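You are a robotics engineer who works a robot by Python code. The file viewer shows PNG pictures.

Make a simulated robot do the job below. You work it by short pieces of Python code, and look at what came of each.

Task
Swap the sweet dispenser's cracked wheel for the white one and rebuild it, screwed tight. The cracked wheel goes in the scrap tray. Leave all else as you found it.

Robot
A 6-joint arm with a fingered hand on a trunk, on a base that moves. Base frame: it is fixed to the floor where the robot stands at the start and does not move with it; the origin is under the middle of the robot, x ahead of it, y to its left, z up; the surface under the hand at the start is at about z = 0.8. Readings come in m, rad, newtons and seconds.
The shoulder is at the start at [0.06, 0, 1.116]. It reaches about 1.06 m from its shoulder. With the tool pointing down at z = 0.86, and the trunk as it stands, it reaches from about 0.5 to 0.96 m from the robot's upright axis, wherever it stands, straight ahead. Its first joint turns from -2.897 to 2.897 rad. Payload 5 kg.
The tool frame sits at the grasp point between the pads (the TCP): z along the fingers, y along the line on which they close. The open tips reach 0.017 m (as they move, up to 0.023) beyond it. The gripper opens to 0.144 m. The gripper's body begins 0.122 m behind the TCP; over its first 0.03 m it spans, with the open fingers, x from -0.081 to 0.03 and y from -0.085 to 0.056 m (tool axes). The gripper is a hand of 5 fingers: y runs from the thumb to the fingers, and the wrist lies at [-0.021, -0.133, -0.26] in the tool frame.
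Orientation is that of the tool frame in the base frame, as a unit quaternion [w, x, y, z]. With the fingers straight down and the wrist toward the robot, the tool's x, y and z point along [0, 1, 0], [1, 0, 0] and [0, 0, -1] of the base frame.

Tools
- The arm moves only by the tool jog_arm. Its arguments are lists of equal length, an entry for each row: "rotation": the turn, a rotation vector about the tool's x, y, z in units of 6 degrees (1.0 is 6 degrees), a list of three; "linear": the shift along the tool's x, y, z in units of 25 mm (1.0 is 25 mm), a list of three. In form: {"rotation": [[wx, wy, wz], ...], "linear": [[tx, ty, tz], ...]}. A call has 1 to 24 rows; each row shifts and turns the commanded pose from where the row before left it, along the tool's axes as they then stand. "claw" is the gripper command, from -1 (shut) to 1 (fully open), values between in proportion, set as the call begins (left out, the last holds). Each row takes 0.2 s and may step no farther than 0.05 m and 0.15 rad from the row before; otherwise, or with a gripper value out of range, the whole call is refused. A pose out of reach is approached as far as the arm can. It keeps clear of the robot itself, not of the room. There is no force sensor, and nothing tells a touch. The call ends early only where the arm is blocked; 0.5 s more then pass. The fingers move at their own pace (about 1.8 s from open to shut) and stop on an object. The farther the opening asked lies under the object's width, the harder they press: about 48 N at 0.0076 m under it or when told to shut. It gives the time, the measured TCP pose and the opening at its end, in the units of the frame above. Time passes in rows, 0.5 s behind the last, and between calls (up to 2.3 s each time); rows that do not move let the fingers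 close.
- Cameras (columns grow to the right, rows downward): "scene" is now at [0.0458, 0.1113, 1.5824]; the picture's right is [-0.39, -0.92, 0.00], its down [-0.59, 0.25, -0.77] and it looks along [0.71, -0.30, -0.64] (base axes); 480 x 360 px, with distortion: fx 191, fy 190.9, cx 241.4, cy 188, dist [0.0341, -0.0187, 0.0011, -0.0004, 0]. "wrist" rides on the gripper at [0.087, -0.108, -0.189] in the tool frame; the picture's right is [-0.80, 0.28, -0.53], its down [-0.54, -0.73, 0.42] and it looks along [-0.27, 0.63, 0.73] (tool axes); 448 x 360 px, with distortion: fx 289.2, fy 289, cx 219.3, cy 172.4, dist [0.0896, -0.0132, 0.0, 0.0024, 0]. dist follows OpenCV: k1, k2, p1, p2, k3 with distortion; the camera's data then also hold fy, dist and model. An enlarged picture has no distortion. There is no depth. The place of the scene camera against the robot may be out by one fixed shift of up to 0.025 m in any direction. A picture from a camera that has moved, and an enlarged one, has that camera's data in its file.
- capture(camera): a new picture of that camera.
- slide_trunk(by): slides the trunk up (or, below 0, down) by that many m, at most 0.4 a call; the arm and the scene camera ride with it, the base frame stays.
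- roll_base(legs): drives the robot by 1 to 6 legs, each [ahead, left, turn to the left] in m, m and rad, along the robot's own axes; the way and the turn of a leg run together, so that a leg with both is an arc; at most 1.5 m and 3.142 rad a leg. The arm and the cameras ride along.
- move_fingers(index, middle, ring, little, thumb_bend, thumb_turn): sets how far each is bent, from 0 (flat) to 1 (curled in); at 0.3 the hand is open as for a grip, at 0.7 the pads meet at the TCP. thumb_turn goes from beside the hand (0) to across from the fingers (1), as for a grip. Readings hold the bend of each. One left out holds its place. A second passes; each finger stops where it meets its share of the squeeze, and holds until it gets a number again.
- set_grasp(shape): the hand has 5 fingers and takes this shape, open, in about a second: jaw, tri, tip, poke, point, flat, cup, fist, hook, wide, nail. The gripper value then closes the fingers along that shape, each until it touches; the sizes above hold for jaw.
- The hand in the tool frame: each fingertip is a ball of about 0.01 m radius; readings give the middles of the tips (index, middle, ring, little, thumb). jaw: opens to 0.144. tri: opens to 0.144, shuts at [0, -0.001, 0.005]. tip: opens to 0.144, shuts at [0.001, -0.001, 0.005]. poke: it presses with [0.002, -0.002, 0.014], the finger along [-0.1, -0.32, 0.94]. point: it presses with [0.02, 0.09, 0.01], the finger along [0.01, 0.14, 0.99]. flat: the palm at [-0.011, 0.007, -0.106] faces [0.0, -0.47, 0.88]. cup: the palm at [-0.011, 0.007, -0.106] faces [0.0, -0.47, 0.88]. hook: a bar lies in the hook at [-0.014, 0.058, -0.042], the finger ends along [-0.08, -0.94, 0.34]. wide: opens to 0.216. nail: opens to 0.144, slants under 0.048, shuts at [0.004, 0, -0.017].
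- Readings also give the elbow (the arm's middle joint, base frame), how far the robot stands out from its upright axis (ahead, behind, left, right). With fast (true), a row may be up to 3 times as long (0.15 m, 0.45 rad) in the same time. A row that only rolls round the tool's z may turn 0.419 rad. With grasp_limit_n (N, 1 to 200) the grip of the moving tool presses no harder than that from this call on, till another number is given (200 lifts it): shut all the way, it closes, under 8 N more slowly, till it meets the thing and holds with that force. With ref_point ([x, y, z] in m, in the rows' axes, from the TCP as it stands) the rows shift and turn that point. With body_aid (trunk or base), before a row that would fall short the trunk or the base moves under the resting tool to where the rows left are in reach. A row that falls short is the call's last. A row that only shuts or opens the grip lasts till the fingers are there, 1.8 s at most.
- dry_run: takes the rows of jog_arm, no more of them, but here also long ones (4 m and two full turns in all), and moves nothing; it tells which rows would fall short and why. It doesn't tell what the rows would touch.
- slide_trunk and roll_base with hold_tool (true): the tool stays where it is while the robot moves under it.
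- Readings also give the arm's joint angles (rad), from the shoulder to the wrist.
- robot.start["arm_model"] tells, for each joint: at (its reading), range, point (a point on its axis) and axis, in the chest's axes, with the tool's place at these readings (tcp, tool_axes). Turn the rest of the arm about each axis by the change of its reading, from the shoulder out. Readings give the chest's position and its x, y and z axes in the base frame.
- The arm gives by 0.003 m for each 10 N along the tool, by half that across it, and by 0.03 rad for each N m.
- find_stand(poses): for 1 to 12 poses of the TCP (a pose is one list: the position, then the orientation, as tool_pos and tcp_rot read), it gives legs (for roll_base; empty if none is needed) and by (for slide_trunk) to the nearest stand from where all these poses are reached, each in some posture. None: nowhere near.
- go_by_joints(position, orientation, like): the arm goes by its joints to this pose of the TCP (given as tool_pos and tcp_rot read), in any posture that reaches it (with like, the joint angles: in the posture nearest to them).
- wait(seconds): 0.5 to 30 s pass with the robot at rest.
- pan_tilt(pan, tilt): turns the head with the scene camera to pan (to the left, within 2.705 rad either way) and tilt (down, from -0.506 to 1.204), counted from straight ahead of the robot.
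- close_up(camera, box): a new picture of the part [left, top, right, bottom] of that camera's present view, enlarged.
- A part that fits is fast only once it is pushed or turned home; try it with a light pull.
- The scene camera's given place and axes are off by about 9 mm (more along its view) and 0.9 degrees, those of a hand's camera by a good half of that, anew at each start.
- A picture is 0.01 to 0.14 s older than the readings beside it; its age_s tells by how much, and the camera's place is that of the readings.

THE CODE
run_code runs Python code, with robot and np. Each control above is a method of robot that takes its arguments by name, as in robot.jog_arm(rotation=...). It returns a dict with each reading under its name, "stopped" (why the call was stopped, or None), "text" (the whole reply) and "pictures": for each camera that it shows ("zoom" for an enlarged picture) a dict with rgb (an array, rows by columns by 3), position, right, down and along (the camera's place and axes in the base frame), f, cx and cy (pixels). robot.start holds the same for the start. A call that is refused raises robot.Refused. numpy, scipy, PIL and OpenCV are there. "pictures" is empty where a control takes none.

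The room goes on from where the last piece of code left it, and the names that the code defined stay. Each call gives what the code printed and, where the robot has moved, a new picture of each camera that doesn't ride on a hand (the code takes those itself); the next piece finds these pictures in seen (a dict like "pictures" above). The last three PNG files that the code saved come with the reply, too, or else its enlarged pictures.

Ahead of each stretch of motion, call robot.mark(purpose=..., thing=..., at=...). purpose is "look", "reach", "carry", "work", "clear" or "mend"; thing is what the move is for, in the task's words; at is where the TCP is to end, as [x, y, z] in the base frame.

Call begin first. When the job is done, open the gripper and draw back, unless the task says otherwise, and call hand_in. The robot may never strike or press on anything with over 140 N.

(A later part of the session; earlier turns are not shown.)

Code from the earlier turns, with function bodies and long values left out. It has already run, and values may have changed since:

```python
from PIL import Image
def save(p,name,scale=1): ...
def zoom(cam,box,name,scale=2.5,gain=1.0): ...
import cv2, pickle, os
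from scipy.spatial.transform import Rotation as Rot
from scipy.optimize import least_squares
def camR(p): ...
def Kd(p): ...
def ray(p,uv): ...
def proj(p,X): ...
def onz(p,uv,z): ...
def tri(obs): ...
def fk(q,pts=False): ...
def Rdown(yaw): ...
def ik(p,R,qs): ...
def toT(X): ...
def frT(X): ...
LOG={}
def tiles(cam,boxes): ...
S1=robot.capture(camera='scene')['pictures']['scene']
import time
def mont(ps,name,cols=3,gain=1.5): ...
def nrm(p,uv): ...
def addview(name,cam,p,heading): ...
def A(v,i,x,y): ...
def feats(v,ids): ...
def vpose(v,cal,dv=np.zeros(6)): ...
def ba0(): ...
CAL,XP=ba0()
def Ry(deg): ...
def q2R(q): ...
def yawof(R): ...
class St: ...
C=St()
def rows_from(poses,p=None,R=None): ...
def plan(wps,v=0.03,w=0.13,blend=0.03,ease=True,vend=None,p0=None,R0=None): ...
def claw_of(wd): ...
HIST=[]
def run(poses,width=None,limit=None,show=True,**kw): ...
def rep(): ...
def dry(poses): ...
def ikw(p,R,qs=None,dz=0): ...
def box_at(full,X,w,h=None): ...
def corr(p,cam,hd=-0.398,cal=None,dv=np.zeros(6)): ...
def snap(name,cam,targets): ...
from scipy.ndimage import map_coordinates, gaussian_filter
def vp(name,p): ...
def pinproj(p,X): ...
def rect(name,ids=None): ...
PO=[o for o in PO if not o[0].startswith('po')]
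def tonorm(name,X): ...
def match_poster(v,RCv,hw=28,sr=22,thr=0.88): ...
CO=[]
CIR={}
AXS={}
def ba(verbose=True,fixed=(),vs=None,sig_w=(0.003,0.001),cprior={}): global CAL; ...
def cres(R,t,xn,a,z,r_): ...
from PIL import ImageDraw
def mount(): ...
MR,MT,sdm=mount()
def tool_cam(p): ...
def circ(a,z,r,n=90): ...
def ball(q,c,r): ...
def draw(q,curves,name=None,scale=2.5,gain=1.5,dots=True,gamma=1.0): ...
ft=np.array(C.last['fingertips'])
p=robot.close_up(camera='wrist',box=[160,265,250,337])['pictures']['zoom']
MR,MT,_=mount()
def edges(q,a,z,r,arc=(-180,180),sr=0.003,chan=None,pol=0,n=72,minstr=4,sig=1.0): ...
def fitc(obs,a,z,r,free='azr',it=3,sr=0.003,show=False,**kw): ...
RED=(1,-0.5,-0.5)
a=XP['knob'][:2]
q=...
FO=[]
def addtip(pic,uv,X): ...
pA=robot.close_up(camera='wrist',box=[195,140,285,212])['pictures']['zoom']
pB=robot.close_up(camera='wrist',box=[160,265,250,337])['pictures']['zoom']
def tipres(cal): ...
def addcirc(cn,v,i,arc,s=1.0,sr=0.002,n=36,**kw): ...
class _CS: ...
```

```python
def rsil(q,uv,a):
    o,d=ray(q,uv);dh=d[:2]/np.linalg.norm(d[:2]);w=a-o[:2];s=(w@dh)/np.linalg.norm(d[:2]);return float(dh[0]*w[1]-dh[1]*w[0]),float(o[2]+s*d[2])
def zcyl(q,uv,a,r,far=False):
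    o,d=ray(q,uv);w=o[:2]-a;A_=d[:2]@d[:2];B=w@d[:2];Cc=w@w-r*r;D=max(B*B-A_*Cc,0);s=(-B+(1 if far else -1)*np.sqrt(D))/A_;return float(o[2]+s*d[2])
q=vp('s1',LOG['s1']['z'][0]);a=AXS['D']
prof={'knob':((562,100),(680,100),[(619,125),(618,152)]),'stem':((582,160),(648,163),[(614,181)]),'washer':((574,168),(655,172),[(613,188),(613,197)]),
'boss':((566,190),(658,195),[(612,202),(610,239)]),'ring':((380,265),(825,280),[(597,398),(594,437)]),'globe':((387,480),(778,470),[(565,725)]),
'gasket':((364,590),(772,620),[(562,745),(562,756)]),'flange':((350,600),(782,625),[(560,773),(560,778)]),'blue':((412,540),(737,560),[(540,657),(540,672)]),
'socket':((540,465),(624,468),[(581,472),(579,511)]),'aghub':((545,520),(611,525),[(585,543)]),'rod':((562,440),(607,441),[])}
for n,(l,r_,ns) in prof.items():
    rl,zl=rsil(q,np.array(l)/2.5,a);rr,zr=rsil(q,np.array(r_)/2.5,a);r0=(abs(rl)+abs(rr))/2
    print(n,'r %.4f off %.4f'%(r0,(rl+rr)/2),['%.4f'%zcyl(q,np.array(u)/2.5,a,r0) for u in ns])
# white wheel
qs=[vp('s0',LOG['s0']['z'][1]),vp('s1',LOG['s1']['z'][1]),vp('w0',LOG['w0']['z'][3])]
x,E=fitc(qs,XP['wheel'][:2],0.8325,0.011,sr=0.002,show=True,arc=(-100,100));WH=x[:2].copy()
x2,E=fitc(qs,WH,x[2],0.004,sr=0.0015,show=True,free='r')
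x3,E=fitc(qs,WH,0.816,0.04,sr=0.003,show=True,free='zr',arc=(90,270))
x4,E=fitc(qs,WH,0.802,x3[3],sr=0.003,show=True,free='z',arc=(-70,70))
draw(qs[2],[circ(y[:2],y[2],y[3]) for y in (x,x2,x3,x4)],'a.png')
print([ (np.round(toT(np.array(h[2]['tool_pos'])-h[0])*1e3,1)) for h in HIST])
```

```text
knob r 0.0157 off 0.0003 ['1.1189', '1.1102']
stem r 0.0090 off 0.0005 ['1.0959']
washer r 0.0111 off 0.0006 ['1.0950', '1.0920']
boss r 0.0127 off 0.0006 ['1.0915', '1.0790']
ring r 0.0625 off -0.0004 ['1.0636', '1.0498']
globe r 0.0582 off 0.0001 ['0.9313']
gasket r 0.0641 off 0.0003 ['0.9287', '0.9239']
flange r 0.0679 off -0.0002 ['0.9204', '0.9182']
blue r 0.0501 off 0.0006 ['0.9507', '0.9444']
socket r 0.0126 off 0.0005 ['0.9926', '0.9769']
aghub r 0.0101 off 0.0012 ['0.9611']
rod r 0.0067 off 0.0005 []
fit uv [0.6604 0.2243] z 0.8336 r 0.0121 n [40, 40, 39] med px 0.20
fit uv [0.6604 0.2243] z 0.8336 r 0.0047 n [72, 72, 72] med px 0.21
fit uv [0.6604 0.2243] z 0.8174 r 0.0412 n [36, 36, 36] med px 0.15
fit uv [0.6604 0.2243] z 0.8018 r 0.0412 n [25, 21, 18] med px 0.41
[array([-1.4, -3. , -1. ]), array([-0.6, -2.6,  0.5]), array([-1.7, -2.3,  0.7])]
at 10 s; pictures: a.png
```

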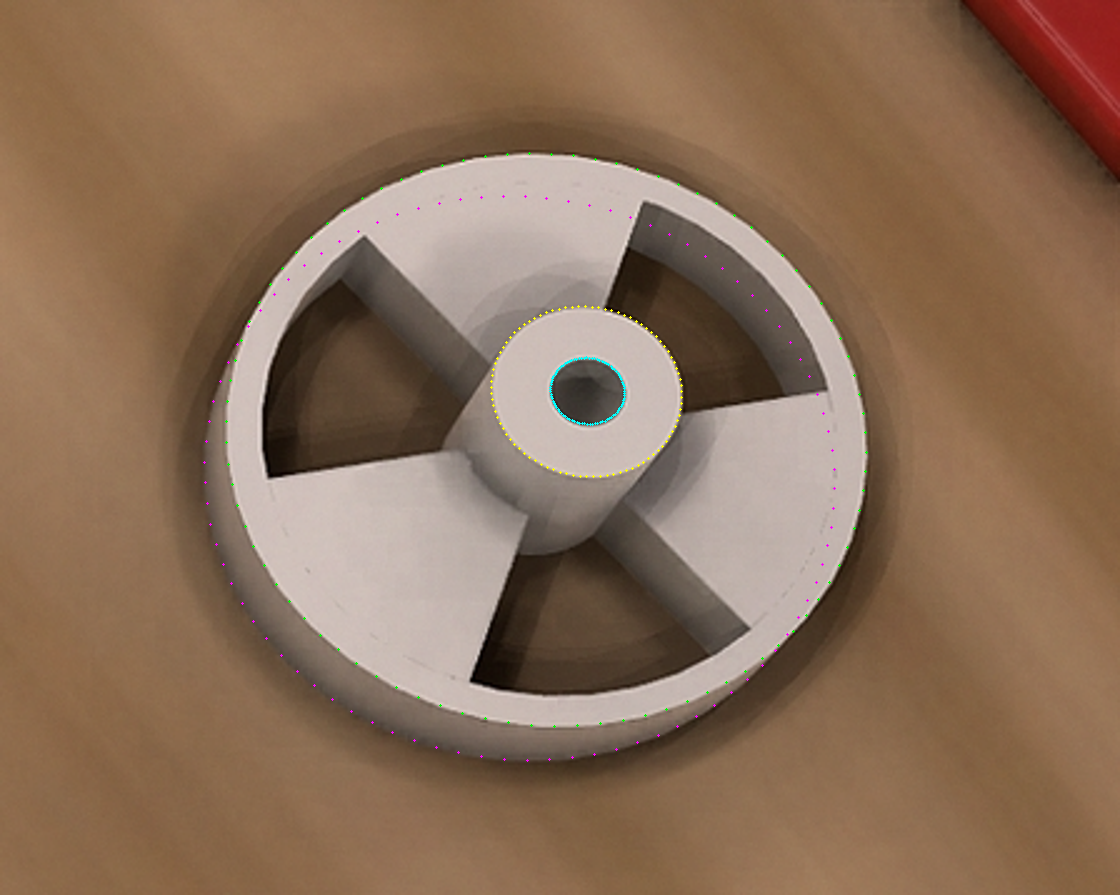

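```python
b=np.mean([np.array(h[2]['tool_pos'])-h[0] for h in HIST],0); C.p=C.p+b; HIST[:]=[(h[0]+b,h[1],h[2]) for h in HIST]
def D(z,du=0,dv=0): return np.r_[AXS['D'],z]+frT([du,dv,0])
robot.mark(purpose='reach',thing='knob',at=list(D(1.118)))
run(plan([(D(1.135),Ry(-88)),(D(1.118),Ry(-88))],v=0.012,blend=0.006),width=0.056)
TG=[(D(1.09),0.17),(D(1.11),0.075),(frT([0.93,0.0,0.9]),0.17),(frT([1.0,0.0,1.02]),0.17)]
L=snap('w5','wrist',TG)
ft=np.array(C.last['fingertips']);print(ft)
q=tool_cam(L['z'][1]); 
def intool(p,a0,z,r,**kw):
    pass
qw=corr(L['z'][0],'wrist');x,E=fitc([qw],AXS['D'],1.0673,0.057,free='a',chan=RED,pol=-1,show=True)
# true tool pose relative to the dispenser, from the camera
def tool_from_cam(q):
    Rm=MR@Rot.from_rotvec(CAL[0:3]).as_matrix();tm=MT+MR@CAL[3:6];R=camR(q)@Rm.T;return q['position']-R@tm,R
pt,Rt_=tool_from_cam(qw);print('knob in tool frame',Rt_.T@(np.r_[x[:2],1.1145]-pt))
draw(corr(L['z'][1],'wrist'),[circ(x[:2],1.119,0.016),circ(x[:2],1.110,0.016)],'a.png',gamma=0.7)
```

```text
t 11.8 cmdT [0.8776 0.1909 1.118 ] yaw -88.0 err mm(T) [ 0.4 -0.2  0.1] rot mrad(T) [-3.5 -2.8  2.3] w 0.055 bend [0.54, 0.55, 0.95, 0.96, 0.55, 1.0] q [-0.347, 0.621, 0.0, 1.047, -1.314, 2.065, 1.185] chestz 1.1162
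[[ 0.0121  0.0376  0.0047]
 [-0.0117  0.0374  0.006 ]
 [-0.0354 -0.0098 -0.0784]
 [-0.0521 -0.0118 -0.0882]
 [ 0.0002 -0.0399  0.0037]]
fit uv [0.8787 0.1912] z 1.0673 r 0.0570 n [53] med px 0.16
knob in tool frame [0.0007 0.0001 0.0036]
at 12 s; pictures: scene, a.png
```

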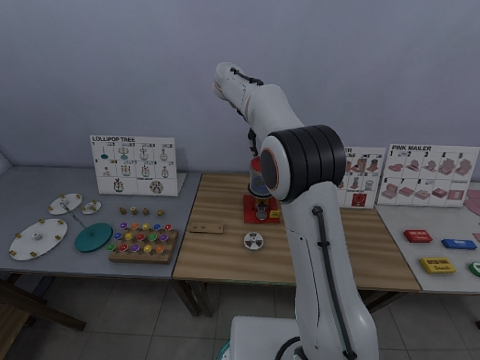

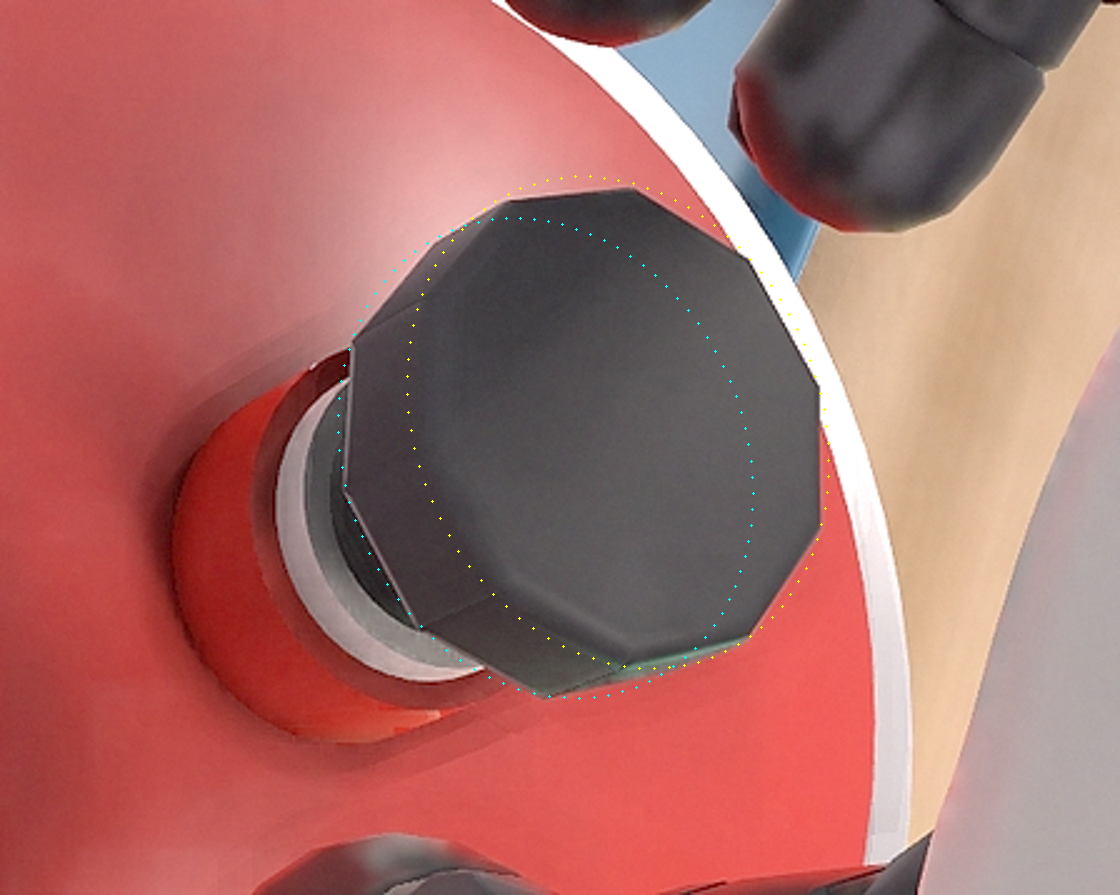

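```python
def grip(width=0.0,limit=None,n=1): return run([(C.p.copy(),C.R.copy())]*n,width=width,limit=limit)
def turn(yaw1,dz=0.0,w=0.13,p1=None,**kw):
    y0=yawof(C.R); p0=C.p.copy(); p1=p0+[0,0,dz] if p1 is None else p1
    wps=[(p0+(p1-p0)*s,Ry(y0+(yaw1-y0)*s)) for s in (0.5,1.0)]
    return run(plan(wps,w=w,blend=1e-5),**kw)
robot.mark(purpose='work',thing='knob',at=list(D(1.118)))
grip(0.0,35)
print(np.array(C.last['fingertips'])[[0,1,4]])
La=snap('w6','wrist',TG)
turn(-38,dz=0.0002,w=0.1)
print(np.array(C.last['fingertips'])[[0,1,4]])
Lb=snap('w7','wrist',TG)
mont(La['z'][:3]+Lb['z'][:3],'a.png')
```

```text
t 13.5 cmdT [0.8776 0.1909 1.118 ] yaw -88.0 err mm(T) [ 0.3 -0.7  0.1] rot mrad(T) [-1.5 -2.4 -0.1] w 0.0249 bend [0.64, 0.64, 0.95, 0.96, 0.63, 1.0] q [-0.346, 0.621, 0.0, 1.047, -1.312, 2.063, 1.185] chestz 1.1161
[[ 0.0124  0.0206  0.005 ]
 [-0.0122  0.0207  0.005 ]
 [ 0.0002 -0.0231  0.0047]]
t 16.0 cmdT [0.8776 0.1909 1.1182] yaw -38.0 err mm(T) [-1.3 -0.2 -0.8] rot mrad(T) [-6.1  7.9  2.8] w 0.021 bend [0.64, 0.65, 1.0, 1.0, 0.64, 1.0] q [-0.29, 0.283, 0.0, 1.541, -0.948, 1.185, 0.883] chestz 1.1162
[[ 0.0134  0.0214  0.0044]
 [-0.014   0.0202  0.0052]
 [ 0.0005 -0.021   0.0039]]
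at 16 s; pictures: scene, a.png
```

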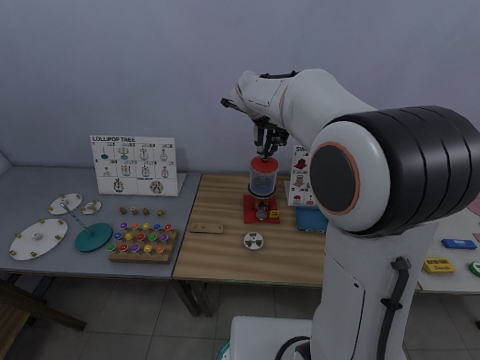

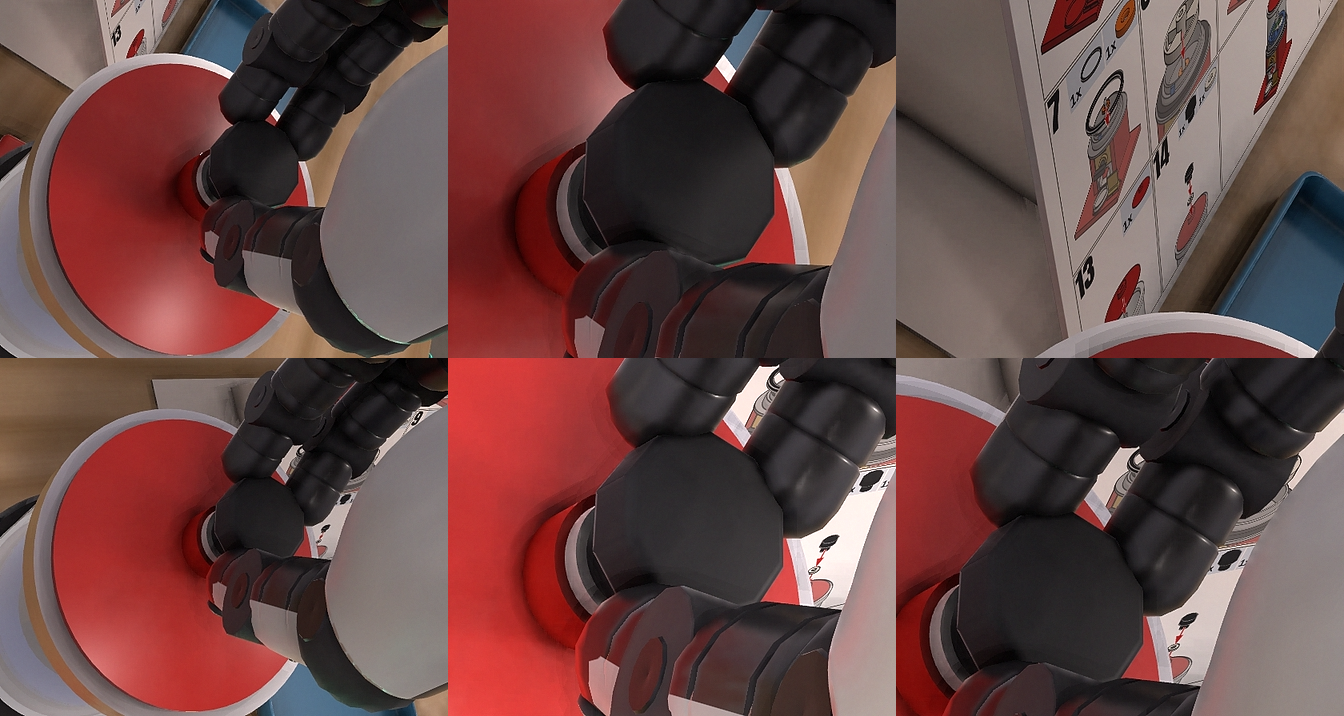

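```python
turn(30,dz=0.0003)
TG=[(D(1.09),0.17),(D(1.11),0.075),(frT([0.93,0.0,0.9]),0.17),(frT([1.0,0.0,1.02]),0.17),(frT([0.72,0.44,0.81]),0.2),(XP['wheel'],0.12)]
La=snap('w8','wrist',TG)
turn(100,dz=0.0003)
Lb=snap('w9','wrist',TG)
Ls=snap('s2','scene',[(D(1.02),0.3),(D(0.85),0.3),(frT([0.95,-0.05,0.93]),0.3),(frT([0.70,0.38,0.81]),0.3)])
print(np.array(C.last['fingertips'])[[0,1,4]])
mont([La['full']]+La['z'][:2]+[Lb['full']]+Lb['z'][:2],'a.png')
draw(corr(Ls['z'][0],'scene'),[],'b.png')
```

```text
t 18.4 cmdT [0.8776 0.1909 1.1185] yaw 30.0 err mm(T) [-0.2 -1.3  0.4] rot mrad(T) [-5.1 -2.5 -3.8] w 0.0203 bend [0.65, 0.65, 1.0, 1.0, 0.64, 1.0] q [-0.007, 0.25, 0.0, 1.585, 0.194, 0.899, -0.977] chestz 1.1162
t 20.9 cmdT [0.8776 0.1909 1.1188] yaw 100.0 err mm(T) [ 2.  -2.6 -0.6] rot mrad(T) [ 0.4 -8.2 -6.1] w 0.0202 bend [0.65, 0.65, 1.0, 1.0, 0.64, 1.0] q [0.061, 0.749, 0.0, 0.838, -0.073, 2.079, -2.473] chestz 1.1158
[[ 0.0117  0.0196  0.006 ]
 [-0.0129  0.0206  0.0046]
 [-0.0012 -0.0216  0.0036]]
at 21 s; pictures: scene, a.png, b.png
```

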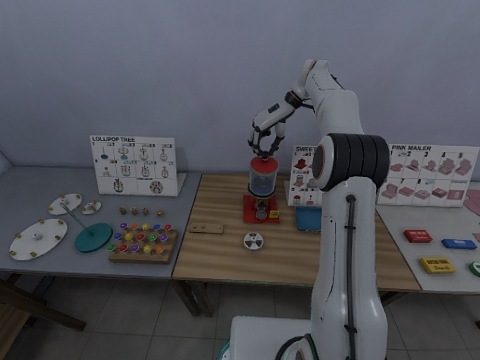

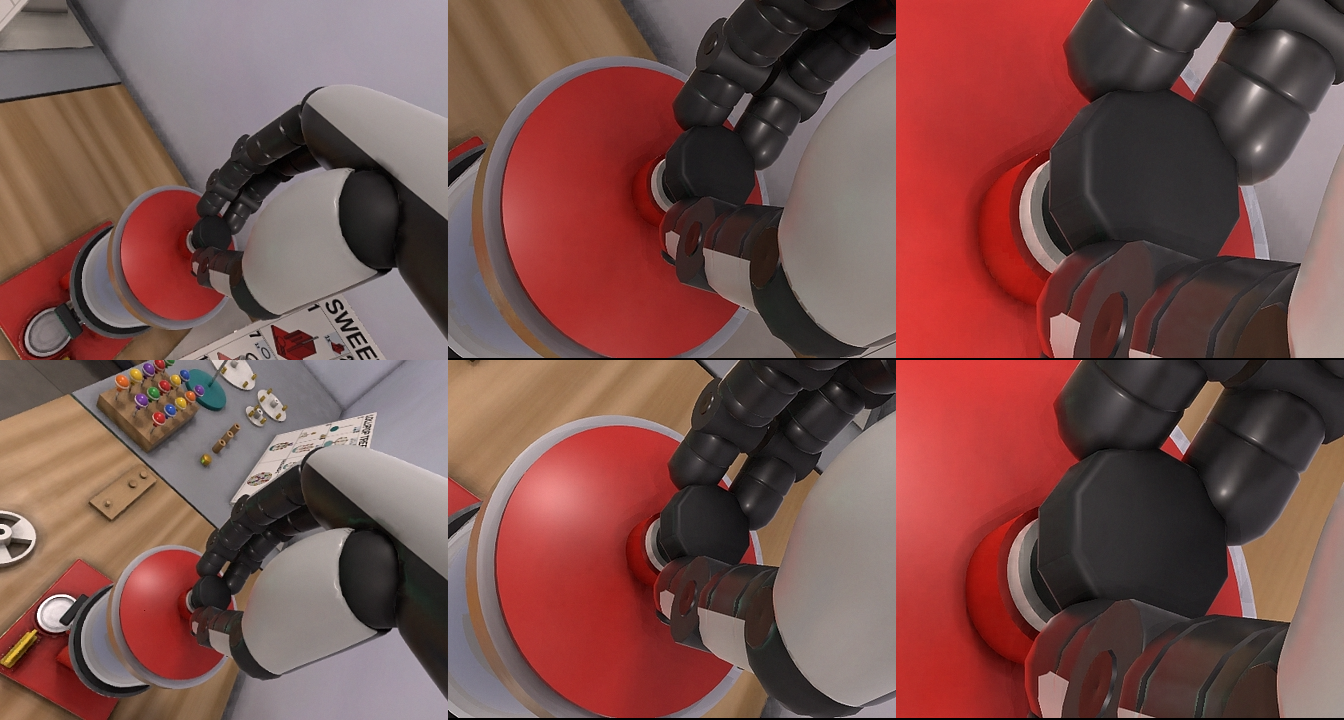

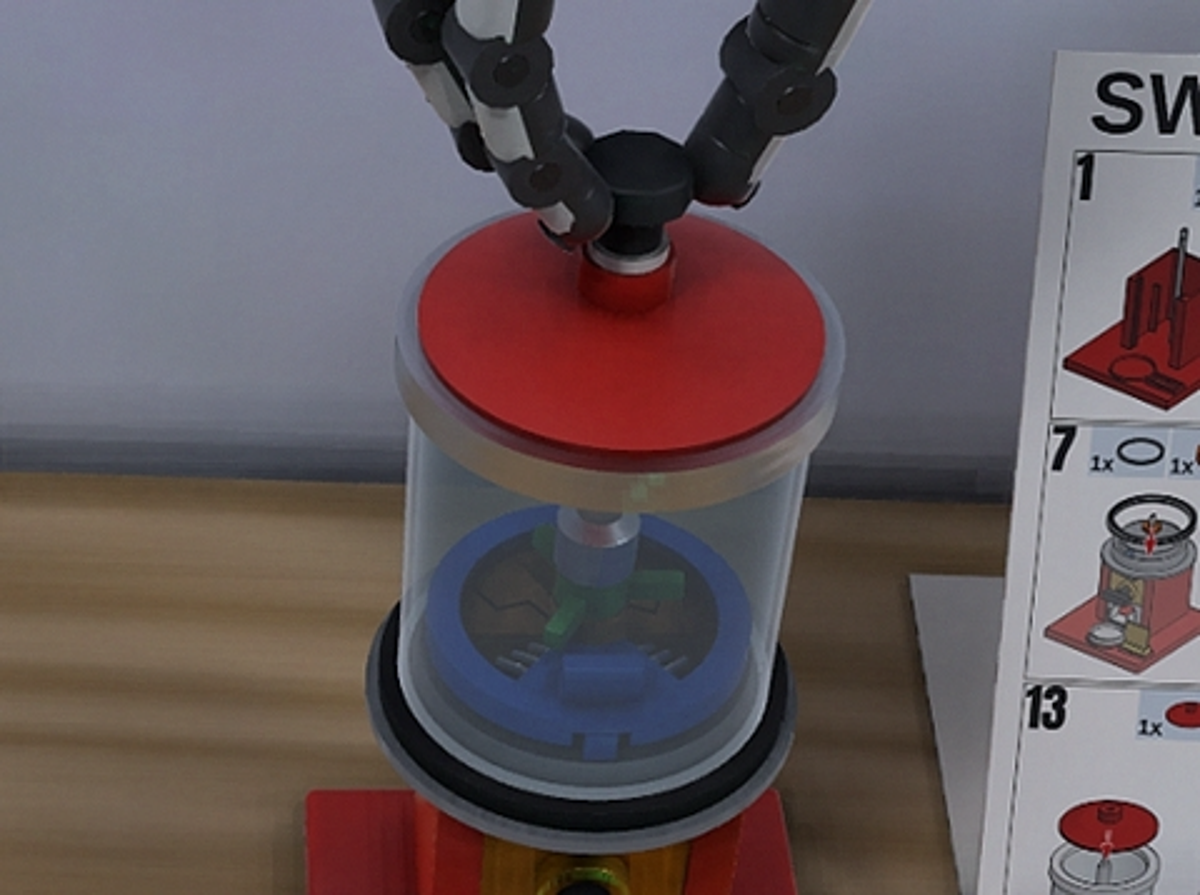

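```python
def warp_to(src,dst):
    """same camera place: resample src into dst's pixel grid"""
    s=dst['f']/src['f'];M=np.array([[s,0,dst['cx']-s*src['cx']],[0,s,dst['cy']-s*src['cy']]]);return cv2.warpAffine(src['rgb'],M,dst['rgb'].shape[1::-1],flags=cv2.INTER_CUBIC)
def shift(A_,B_,x,y,hw=12,sr=8):
    g=lambda I:gaussian_filter(I.astype(np.float32),(0.7,0.7,0))
    t=g(A_)[y-hw:y+hw+1,x-hw:x+hw+1];s=g(B_)[y-hw-sr:y+hw+sr+1,x-hw-sr:x+hw+sr+1]
    m=cv2.matchTemplate(s,t,cv2.TM_CCOEFF_NORMED);_,mx,_,(i,k)=cv2.minMaxLoc(m)
    if i in(0,2*sr) or k in(0,2*sr): return (np.nan,np.nan,mx)
    dx=(m[k,i-1]-m[k,i+1])/(2*(m[k,i-1]-2*mx+m[k,i+1]));dy=(m[k-1,i]-m[k+1,i])/(2*(m[k-1,i]-2*mx+m[k+1,i]))
    return round(float(i+dx-sr),2),round(float(k+dy-sr),2),round(mx,3)
A_=LOG['s1']['z'][0];B_=warp_to(LOG['s2']['z'][0],A_)
print(LOG['s2']['full']['position'],S1['position'])
for n,(x,y) in dict(post1=(428,40),post7=(420,150),post13=(412,253),lidL=(165,100),lidR=(322,110),ringN=(240,160),blue=(232,265),baseBL=(118,288),ag=(255,203),washer=(245,80),knobtop=(248,28),socket=(232,188)).items(): print(n,shift(A_['rgb'],B_,x,y))
def crop(I,x,y,w,h,s): return np.array(Image.fromarray(np.clip(I[y:y+h,x:x+w]*1.8,0,255).astype(np.uint8)).resize((w*s,h*s),Image.BICUBIC))
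Image.fromarray(np.hstack([crop(A_['rgb'],210,10,80,100,8),crop(B_,210,10,80,100,8)])).save('a.png')
mont(LOG['w9']['z'][2:]+LOG['w8']['z'][2:],'b.png')
```

```text
[0.3116 0.1517 1.571 ] [0.3102 0.1522 1.571 ]
post1 (0.46, 0.01, 0.96)
post7 (0.45, 0.24, 0.962)
post13 (0.4, 0.16, 0.966)
lidL (0.08, 0.04, 0.998)
lidR (-0.18, -0.06, 0.967)
ringN (2.24, 0.65, 0.945)
blue (0.18, 0.29, 0.98)
baseBL (-0.08, 0.02, 0.996)
ag (0.05, -0.17, 0.966)
washer (0.63, 0.08, 0.855)
knobtop (-0.38, -0.71, 0.991)
socket (-0.01, 0.12, 0.987)
at 21 s; pictures: a.png, b.png
```

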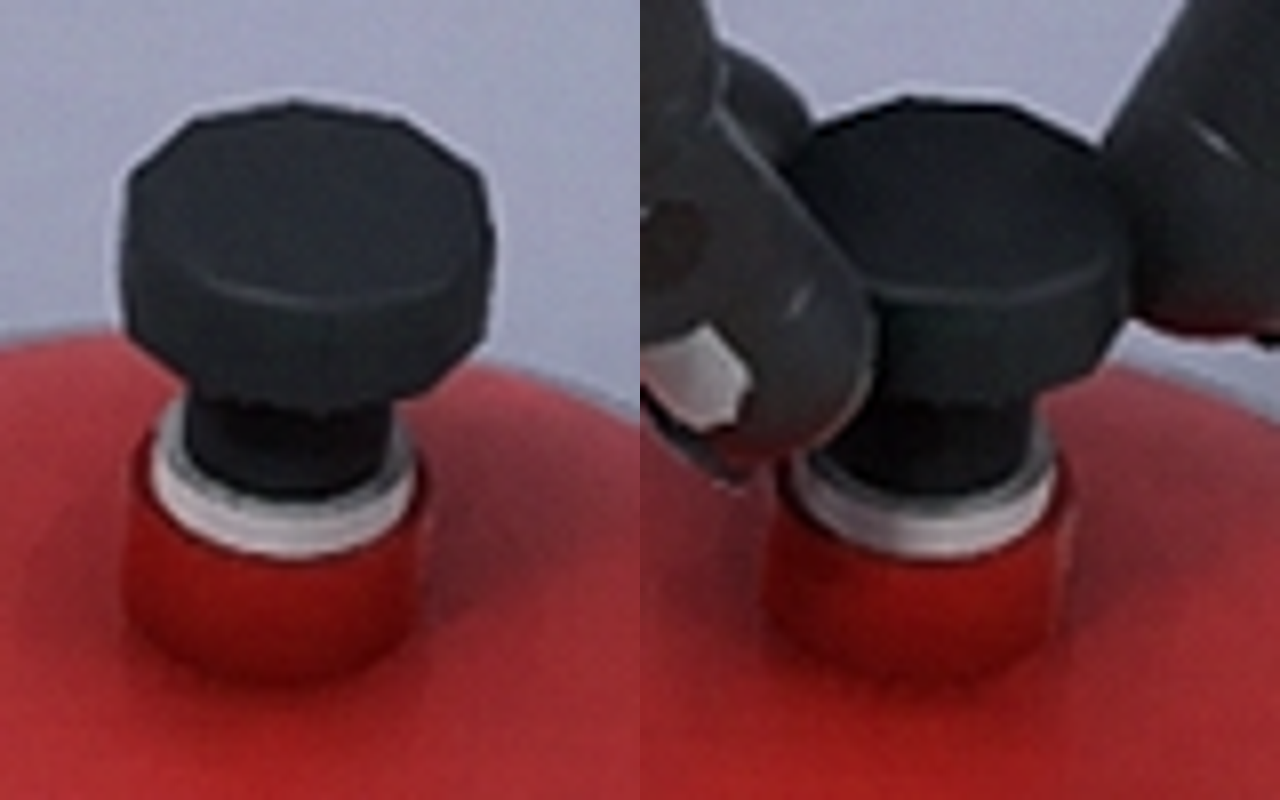

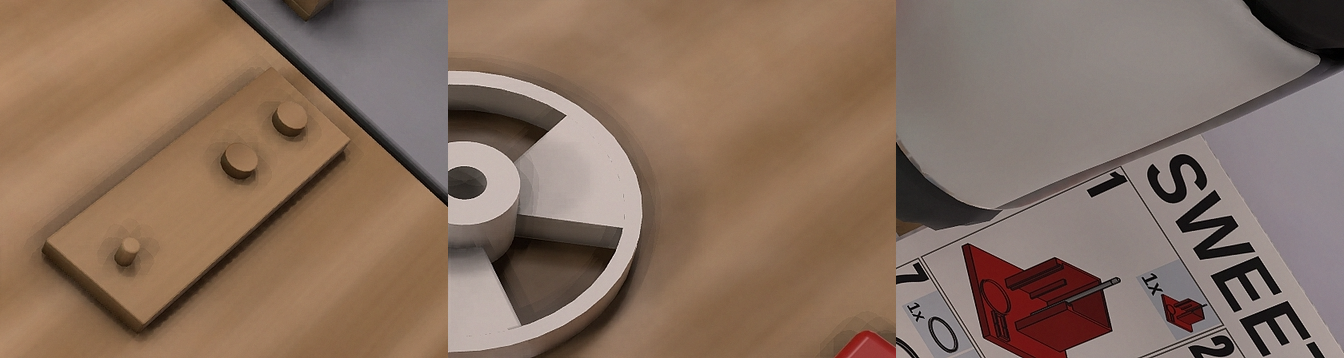

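```python
for n,(i,uv) in dict(peg=(2,(128,244)),stub1=(2,(291,116)),stub2=(2,(240,158)),wheel=(3,(466.5-448,182)),bFL=(2,(270,67)),bBL=(2,(350,143)),bFR=(2,(42,249)),bBR=(2,(140,327))).items():
    p=LOG['w9']['z'][i];xn=nrm(p,uv)[0];PO.append((n,'w9',xn[0],xn[1],1.5/p['f']))
for v in ('w5','w6','w7','w8','w9'):
    for cn,arc in(('lidtop',(100,260)),('lidbot',(-80,80))):
        try: addcirc(cn,v,0,arc,chan=RED,pol=-1,sr=0.004)
        except Exception as e: print(v,cn,e)
PO[:]=[o for o in PO if not(o[1]=='w4' and o[0].startswith('po'))]
for v in ('w4','w5','w6','w7','w8'): print(v,match_poster(v,rect(v),thr=0.8))
# the white wheel's circles
AXS['W']=WH.copy();CIR['whub']=dict(axis='W',z=0.8336,r=0.012);CIR['whole']=dict(axis='W',z=0.8336,r=0.0047);CIR['wrim']=dict(axis='W',z=0.8174,r=0.0412)
for v,i in (('s0',1),('s1',1),('w0',3),('w9',3)):
    for cn,arc,sr in (('whole',(-180,180),0.003),('whub',(-100,100),0.003),('wrim',(90,270),0.003)):
        try: addcirc(cn,v,i,arc,sr=sr,n=24)
        except Exception as e: print(v,cn,e)
MR,MT,sdm=mount();print(MT,sdm)
t0=time.time();ba();print(tipres(CAL)*1.2,time.time()-t0)
```

```text
w4 19
w5 20
w6 21
w7 0
w8 4
w9 wrim need at least one array to concatenate
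[ 0.0877 -0.1079 -0.1869] [0.0008 0.0009 0.0009]
cost 142 734
[-0.0092  0.01   -0.0084  0.0009 -0.0021  0.0013  0.0199  0.007   0.0007  0.0039  0.0006  0.0044 -0.0002  0.0012 -0.0097]
[0.0019 0.0017 0.0022 0.0007 0.0007 0.0012 0.0022 0.0026 0.0024 0.0034 0.0048 0.0055 0.0039 0.0037 0.0063]
s0 [ 0.4  0.1 -0.1 -0.3  0.1  0.3]
s1 [ 0.4  0.2  0.1  0.2 -0.1 -0.3]
w0 [ 0.3  0.3  0.  -0.5 -0.3 -0.5]
w1 [ 1.5  0.4 -1.4  0.6 -0.3 -0.8]
w2 [-0.8  0.3 -1.3 -0.2  0.1  0.5]
w3 [-1.  -0.3  0.9 -0.2  0.5  0.6]
w4 [-0.3  1.5  0.2  0.3  0.1  0.1]
w5 [-0.7  0.5 -1.1 -0.3 -0.2  0.4]
w6 [-0.6  0.4 -1.  -0.5 -0.3  0.7]
w7 [-0.5 -0.9  0.   0.  -0.1 -0.3]
w8 [-0.7 -0.5  0.5  0.5  0.9 -0.6]
w9 [ 0.7  1.6  1.7  0.1 -0.2  0. ]
bBL [0.7462 0.5124 0.8082] [0.0015 0.0014 0.002 ]
bBR [0.7439 0.3615 0.8083] [0.0012 0.001  0.002 ]
bFL [0.6958 0.5122 0.8082] [0.0015 0.0015 0.002 ]
bFR [0.6951 0.361  0.8081] [0.0012 0.0011 0.002 ]
knob [0.8783 0.191  1.1185] [0.0005 0.0005 0.0013]
peg [0.7184 0.3784 0.8221] [0.0012 0.0011 0.0021]
sgL [0.7907 0.1472 0.8634] [0.001  0.0007 0.0023]
sgR [0.7956 0.1082 0.8601] [0.0011 0.0008 0.0023]
stub1 [0.7205 0.492  0.8161] [0.0015 0.0014 0.0022]
stub2 [0.7201 0.4539 0.8163] [0.0014 0.0013 0.0022]
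wheel [0.6611 0.2235 0.8327] [0.0009 0.0009 0.0019]
axis D [0.8779 0.1903] [0.0005 0.0005]
axis W [0.6609 0.2233] [0.0009 0.0008]
circle lidbot z 1.0665 r 0.0571 [0.0013 0.0002]
circle lidtop z 1.0666 r 0.0570 [0.0013 0.0002]
circle whole z 0.8330 r 0.0047 [0.0018 0.    ]
circle whub z 0.8331 r 0.0120 [0.0018 0.0001]
circle wrim z 0.8170 r 0.0411 [0.0019 0.0002]
rms pts 0.49028814468580484 [('lidtop', 's0', 0.3), ('lidbot', 's0', 0.3), ('lidtop', 's1', 0.1), ('lidbot', 's1', 0.3), ('lidtop', 'w0', 0.1), ('lidbot', 'w0', 0.2), ('lidtop', 'w1', 0.3), ('lidtop', 'w2', 0.1), ('lidbot', 'w2', 0.2), ('lidtop', 'w3', 0.1), ('lidbot', 'w3', 0.3), ('lidtop', 'w4', 0.1), ('lidbot', 'w4', 0.2), ('lidtop', 'w5', 0.3), ('lidbot', 'w5', 0.1), ('lidtop', 'w6', 0.3), ('lidbot', 'w6', 0.1), ('lidtop', 'w7', 0.3), ('lidbot', 'w7', 0.2), ('lidtop', 'w8', 0.5), ('lidbot', 'w8', 0.3), ('lidtop', 'w9', 0.4), ('lidbot', 'w9', 0.1), ('whole', 's0', 0.3), ('whub', 's0', 0.2), ('wrim', 's0', 0.1), ('whole', 's1', 0.2), ('whub', 's1', 0.1), ('wrim', 's1', 0.1), ('whole', 'w0', 0.1), ('whub', 'w0', 0.3), ('wrim', 'w0', 0.1), ('whole', 'w9', 0.1), ('whub', 'w9', 0.1)]
[-1.1909 -0.0547 -0.3041 -0.8059  1.2513  1.1144] 8.17076849937439
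at 21 s; pictures: none, as the robot has not moved
```

```python
for v in ('w2','w3','w4','w5','w6','w7','w8','w9'):
    pt,Rr=tool_from_cam(vp(v,LOG[v]['full'])); c=LOG[v]['cmd']; off=b if v in('w2','w3','w4') else 0
    print(v,round(yawof(c[1])),np.round(toT(pt-c[0]-off)*1e3,1),np.round(toT(Rot.from_matrix(Rr@c[1].T).as_rotvec())*1e3,1))
def knob_rise(show=False):
    p=robot.close_up(camera='scene',box=[224,147,304,207])['pictures']['zoom'];A_=LOG['s1']['z'][0];B_=warp_to(p,A_)
    ref=np.nanmean([shift(A_['rgb'],B_,x,y)[:2] for x,y in((428,40),(420,150),(412,253),(118,288))],0)
    k=shift(A_['rgb'],B_,248,26,hw=10,sr=14);l=shift(A_['rgb'],B_,165,100);s=shift(A_['rgb'],B_,232,188);ba_=shift(A_['rgb'],B_,118,288)
    print('ref',ref,'knob',k,'rise mm %.2f'%(-(k[1]-ref[1])/1.14),'lid',l,'socket',s,'base',ba_)
    if show: Image.fromarray(np.hstack([crop(A_['rgb'],210,0,80,110,8),crop(B_,210,0,80,110,8)])).save('a.png')
    return -(k[1]-ref[1])/1.14
ZK=1.1175
def stroke(y0,y1,z0,z1,limit=25,wopen=0.05,w=0.15):
    grip(wopen)
    turn(y0,p1=D(z0),w=0.149,show=False)
    grip(0.0,limit)
    turn(y1,p1=D(z1),w=w*0.99)
print(len(plan([(C.p,Ry(5)),(C.p,Ry(-90))],w=0.3)))
```

```text
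w2 -25 [ 0.4  0.3 -0.5] [-6.   2.1  0.3]
w3 -58 [-0.   0.6 -0.3] [-6.2  1.3  1.3]
w4 -85 [-0.2 -0.3  0.4] [-2.6  5.  -1.5]
w5 -88 [0.  0.1 0.2] [-4.2 -1.   1.5]
w6 -88 [-0.1 -0.4  0.4] [-3.3 -1.1  1. ]
w7 -38 [-0.6 -0.2 -0. ] [-4.4  6.2  0.7]
w8 30 [-0.1 -1.5  0.4] [-4.7 -1.9 -3.7]
w9 100 [ 1.4 -1.5  0.3] [ 0.1 -7.9 -7.4]
13
at 21 s; pictures: none, as the robot has not moved
```

```python
E=Rot.from_rotvec(frT([-0.0043,0.0004,-0.0008])).as_matrix(); C.R=E@C.R
def rows_from(poses,p=None,R=None):
    p=C.p.copy() if p is None else p; R=C.R.copy() if R is None else R; L=[];W=[]
    for pn,Rn in poses:
        l=R.T@(pn-p)/0.025;w=Rot.from_matrix(R.T@Rn).as_rotvec()/np.radians(6);l[np.abs(l)<1e-7]=0;w[np.abs(w)<1e-7]=0
        L.append(l.tolist()); W.append(w.tolist()); p,R=pn,Rn
    return L,W
def rollrows(p,y0,y1,w):
    tot=abs(np.radians(y1-y0))/w;n=int(np.ceil(tot+1.3));sp=np.ones(n);sp[0]=0.5;sp[-1]=0.35
    if n>4: sp[-2]=0.8
    return [(p.copy(),Ry(y0+(y1-y0)*s)) for s in np.cumsum(sp)/sp.sum()]
def here(n=1): return [(C.p.copy(),C.R.copy())]*n
def stroke(y0,y1,z0,dz,limit=25,wopen=0.05,w=0.2,back=0.28,du=0,dv=0):
    y=yawof(C.R)
    run(here()+[(D(z0,du,dv),Ry(y))]+rollrows(D(z0,du,dv),y,y0,back),width=wopen)
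    run(here()+[(D(z0+dz,du,dv),Ry(y0))]+rollrows(D(z0+dz,du,dv),y0,y1,w),width=0.0,limit=limit)
robot.mark(purpose='work',thing='knob',at=list(D(1.1195)))
stroke(-90,98,1.1182,0.0015)
knob_rise(True)
```

```text
t 25.9 cmdT [0.8779 0.1903 1.1182] yaw -90.0 err mm(T) [ 0.7 -0.2 -0.3] rot mrad(T) [ 5.5  3.2 -3.6] w 0.0504 bend [0.56, 0.56, 0.95, 0.96, 0.57, 1.0] q [-0.34, 0.644, 0.0, 1.009, -1.326, 2.112, 1.178] chestz 1.1148
t 31.6 cmdT [0.8779 0.1903 1.1197] yaw 98.0 err mm(T) [ 1.4 -0.1 -0.8] rot mrad(T) [ 6.  -6.6 -5.4] w 0.0208 bend [0.64, 0.65, 1.0, 1.0, 0.64, 1.0] q [0.065, 0.73, 0.0, 0.873, -0.044, 2.037, -2.435] chestz 1.1163
ref [ 0.575 -0.065] knob (0.33, -1.45, 0.987) rise mm 1.21 lid (0.27, -0.18, 0.997) socket (0.4, 0.22, 0.984) base (0.18, 0.06, 0.997)
at 32 s; pictures: scene, a.png
```

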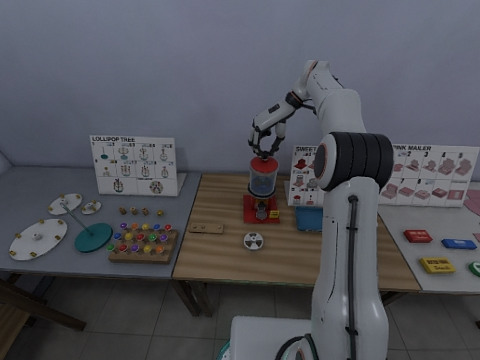

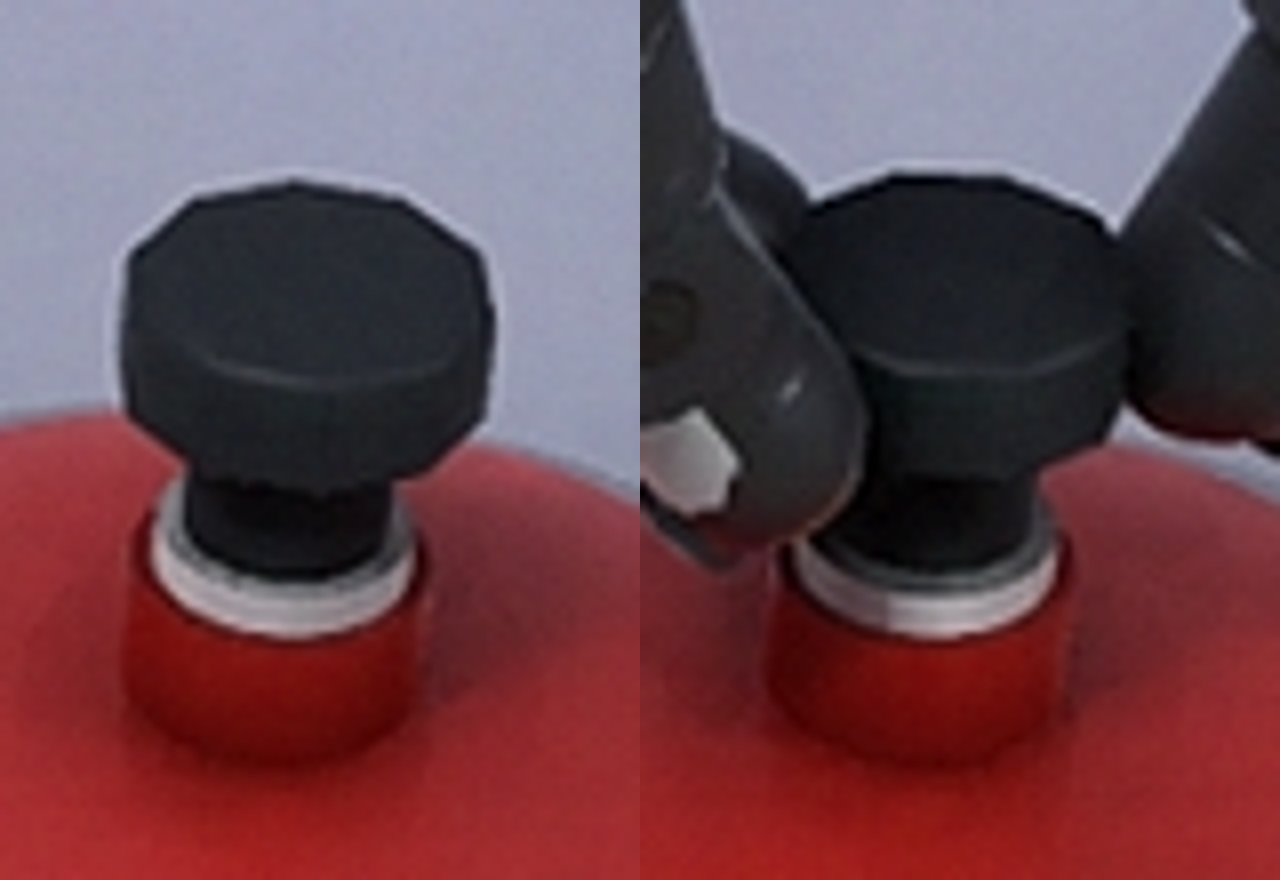

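```python
robot.mark(purpose='work',thing='knob',at=list(D(1.1208)))
stroke(-90,98,1.1188,0.002)
knob_rise(False)
```

```text
t 36.4 cmdT [0.8779 0.1903 1.1188] yaw -90.0 err mm(T) [ 0.5  1.1 -0.5] rot mrad(T) [ 4.7 -3.1 -1.6] w 0.0489 bend [0.56, 0.56, 0.95, 0.96, 0.56, 1.0] q [-0.342, 0.639, 0.0, 1.019, -1.325, 2.103, 1.189] chestz 1.1149
t 41.7 cmdT [0.8779 0.1903 1.1208] yaw 98.0 err mm(T) [ 0.2 -0.7 -1. ] rot mrad(T) [ 5.5 -4.7 -1.5] w 0.019 bend [0.64, 0.65, 1.0, 1.0, 0.64, 1.0] q [0.065, 0.731, 0.0, 0.867, -0.045, 2.042, -2.436] chestz 1.1153
ref [ 0.5925 -0.02  ] knob (0.11, -1.85, 0.992) rise mm 1.61 lid (0.33, -0.2, 0.996) socket (0.53, 0.11, 0.977) base (0.17, 0.12, 0.997)
at 42 s; pictures: scene, 130_zoom.png
```

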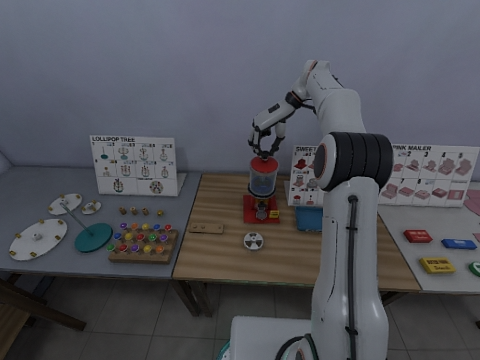

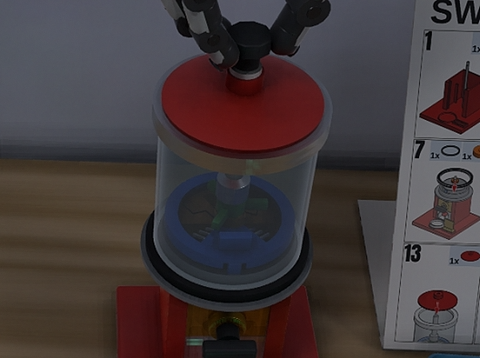

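```python
rise=1.61;NST=3
for k in range(2):
    z0=1.1175+rise*1e-3
    robot.mark(purpose='work',thing='knob',at=list(D(z0+0.002)))
    stroke(-90,98,z0,0.002);NST+=1
    new=knob_rise(True)
    d=new-rise;rise=new
    if not(0.25<d<0.95): break
print(NST,rise)
```

```text
t 46.6 cmdT [0.8779 0.1903 1.1191] yaw -90.0 err mm(T) [1.2 0.6 0.1] rot mrad(T) [ 4.3 -1.2  0.3] w 0.0493 bend [0.56, 0.56, 0.95, 0.96, 0.57, 1.0] q [-0.342, 0.642, 0.0, 1.012, -1.325, 2.107, 1.182] chestz 1.1154
t 52.3 cmdT [0.8779 0.1903 1.1211] yaw 98.0 err mm(T) [ 0.4 -1.1 -1. ] rot mrad(T) [ 5.5 -4.7  0.5] w 0.0203 bend [0.64, 0.65, 1.0, 1.0, 0.64, 1.0] q [0.066, 0.735, 0.0, 0.862, -0.047, 2.047, -2.44] chestz 1.1158
ref [ 0.4625 -0.16  ] knob (0.22, -2.77, 0.993) rise mm 2.29 lid (0.15, -0.17, 0.998) socket (0.29, 0.17, 0.985) base (0.07, -0.01, 0.998)
t 57.2 cmdT [0.8779 0.1903 1.1198] yaw -90.0 err mm(T) [1.3 1.1 0.6] rot mrad(T) [ 6.7 -2.7 -1.6] w 0.0503 bend [0.56, 0.56, 0.95, 0.96, 0.55, 1.0] q [-0.342, 0.639, 0.0, 1.014, -1.325, 2.108, 1.182] chestz 1.1154
t 62.7 cmdT [0.8779 0.1903 1.1218] yaw 98.0 err mm(T) [ 1.4 -1.  -2.2] rot mrad(T) [ 8.5 -8.  -1.5] w 0.0201 bend [0.64, 0.65, 1.0, 1.0, 0.63, 1.0] q [0.066, 0.733, 0.0, 0.862, -0.045, 2.047, -2.442] chestz 1.1154
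ref [ 0.6275 -0.0675] knob (1.52, -3.36, 0.991) rise mm 2.89 lid (0.61, 0.93, 0.995) socket (0.54, -0.03, 0.983) base (0.2, 0.01, 0.997)
5 2.8881578947368425
at 63 s; pictures: scene, a.png
```

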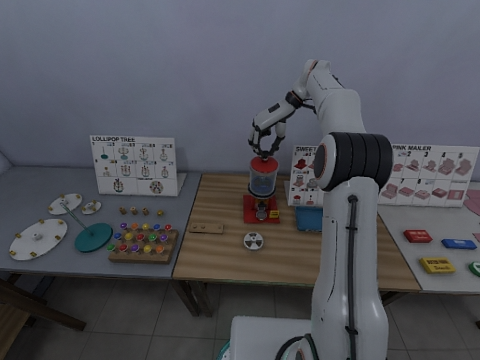

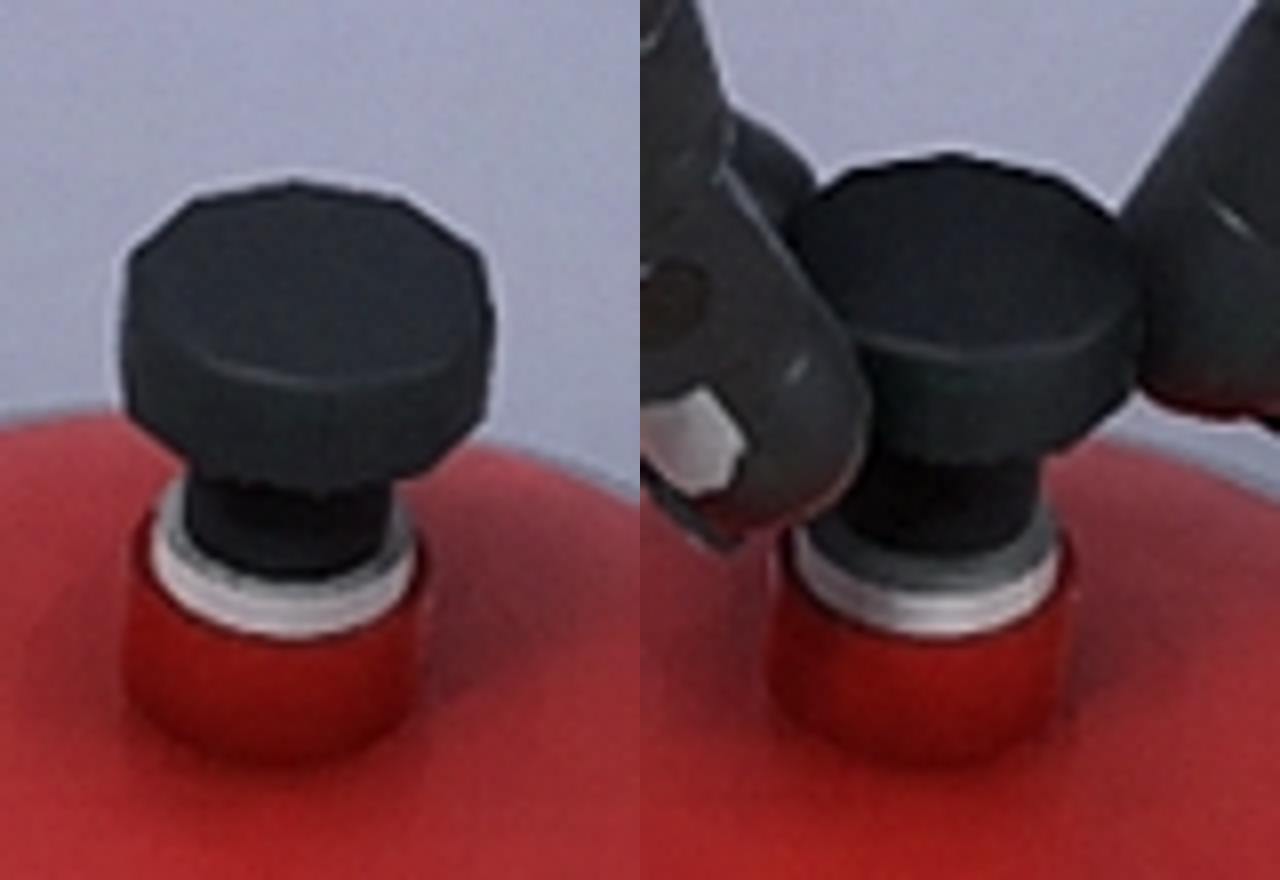

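```python
def settled():
    p=robot.capture(camera='wrist')['pictures']['wrist']; pt,Rr=tool_from_cam(corr(p,'wrist'))
    print('settled err mm',np.round(toT(pt-C.p)*1e3,1),'mrad',np.round(toT(Rot.from_matrix(Rr@C.R.T).as_rotvec())*1e3,1)); return pt,Rr
settled()
robot.mark(purpose='work',thing='knob',at=list(D(1.1238)))
run([(D(1.1228,0,0.0004),C.R.copy()),(D(1.1238,0,0.0007),C.R.copy())])
settled();knob_rise(True)
```

```text
settled err mm [ 1.4  0.5 -1.5] mrad [ 8.  -8.   1.4]
t 63.3 cmdT [0.8779 0.191  1.1238] yaw 98.0 err mm(T) [ 1.3 -1.6 -4. ] rot mrad(T) [ 3.5 -5.3  0.5] w 0.0201 bend [0.64, 0.65, 1.0, 1.0, 0.63, 1.0] q [0.065, 0.733, 0.0, 0.86, -0.047, 2.049, -2.44] chestz 1.116
settled err mm [ 1.2 -0.1 -3.3] mrad [ 6.8 -5.6  0.6]
ref [ 0.76   -0.0325] knob (1.63, -3.4, 0.99) rise mm 2.95 lid (0.65, 0.93, 0.995) socket (0.62, -0.04, 0.987) base (0.24, 0.02, 0.997)
at 63 s; pictures: scene, a.png
```

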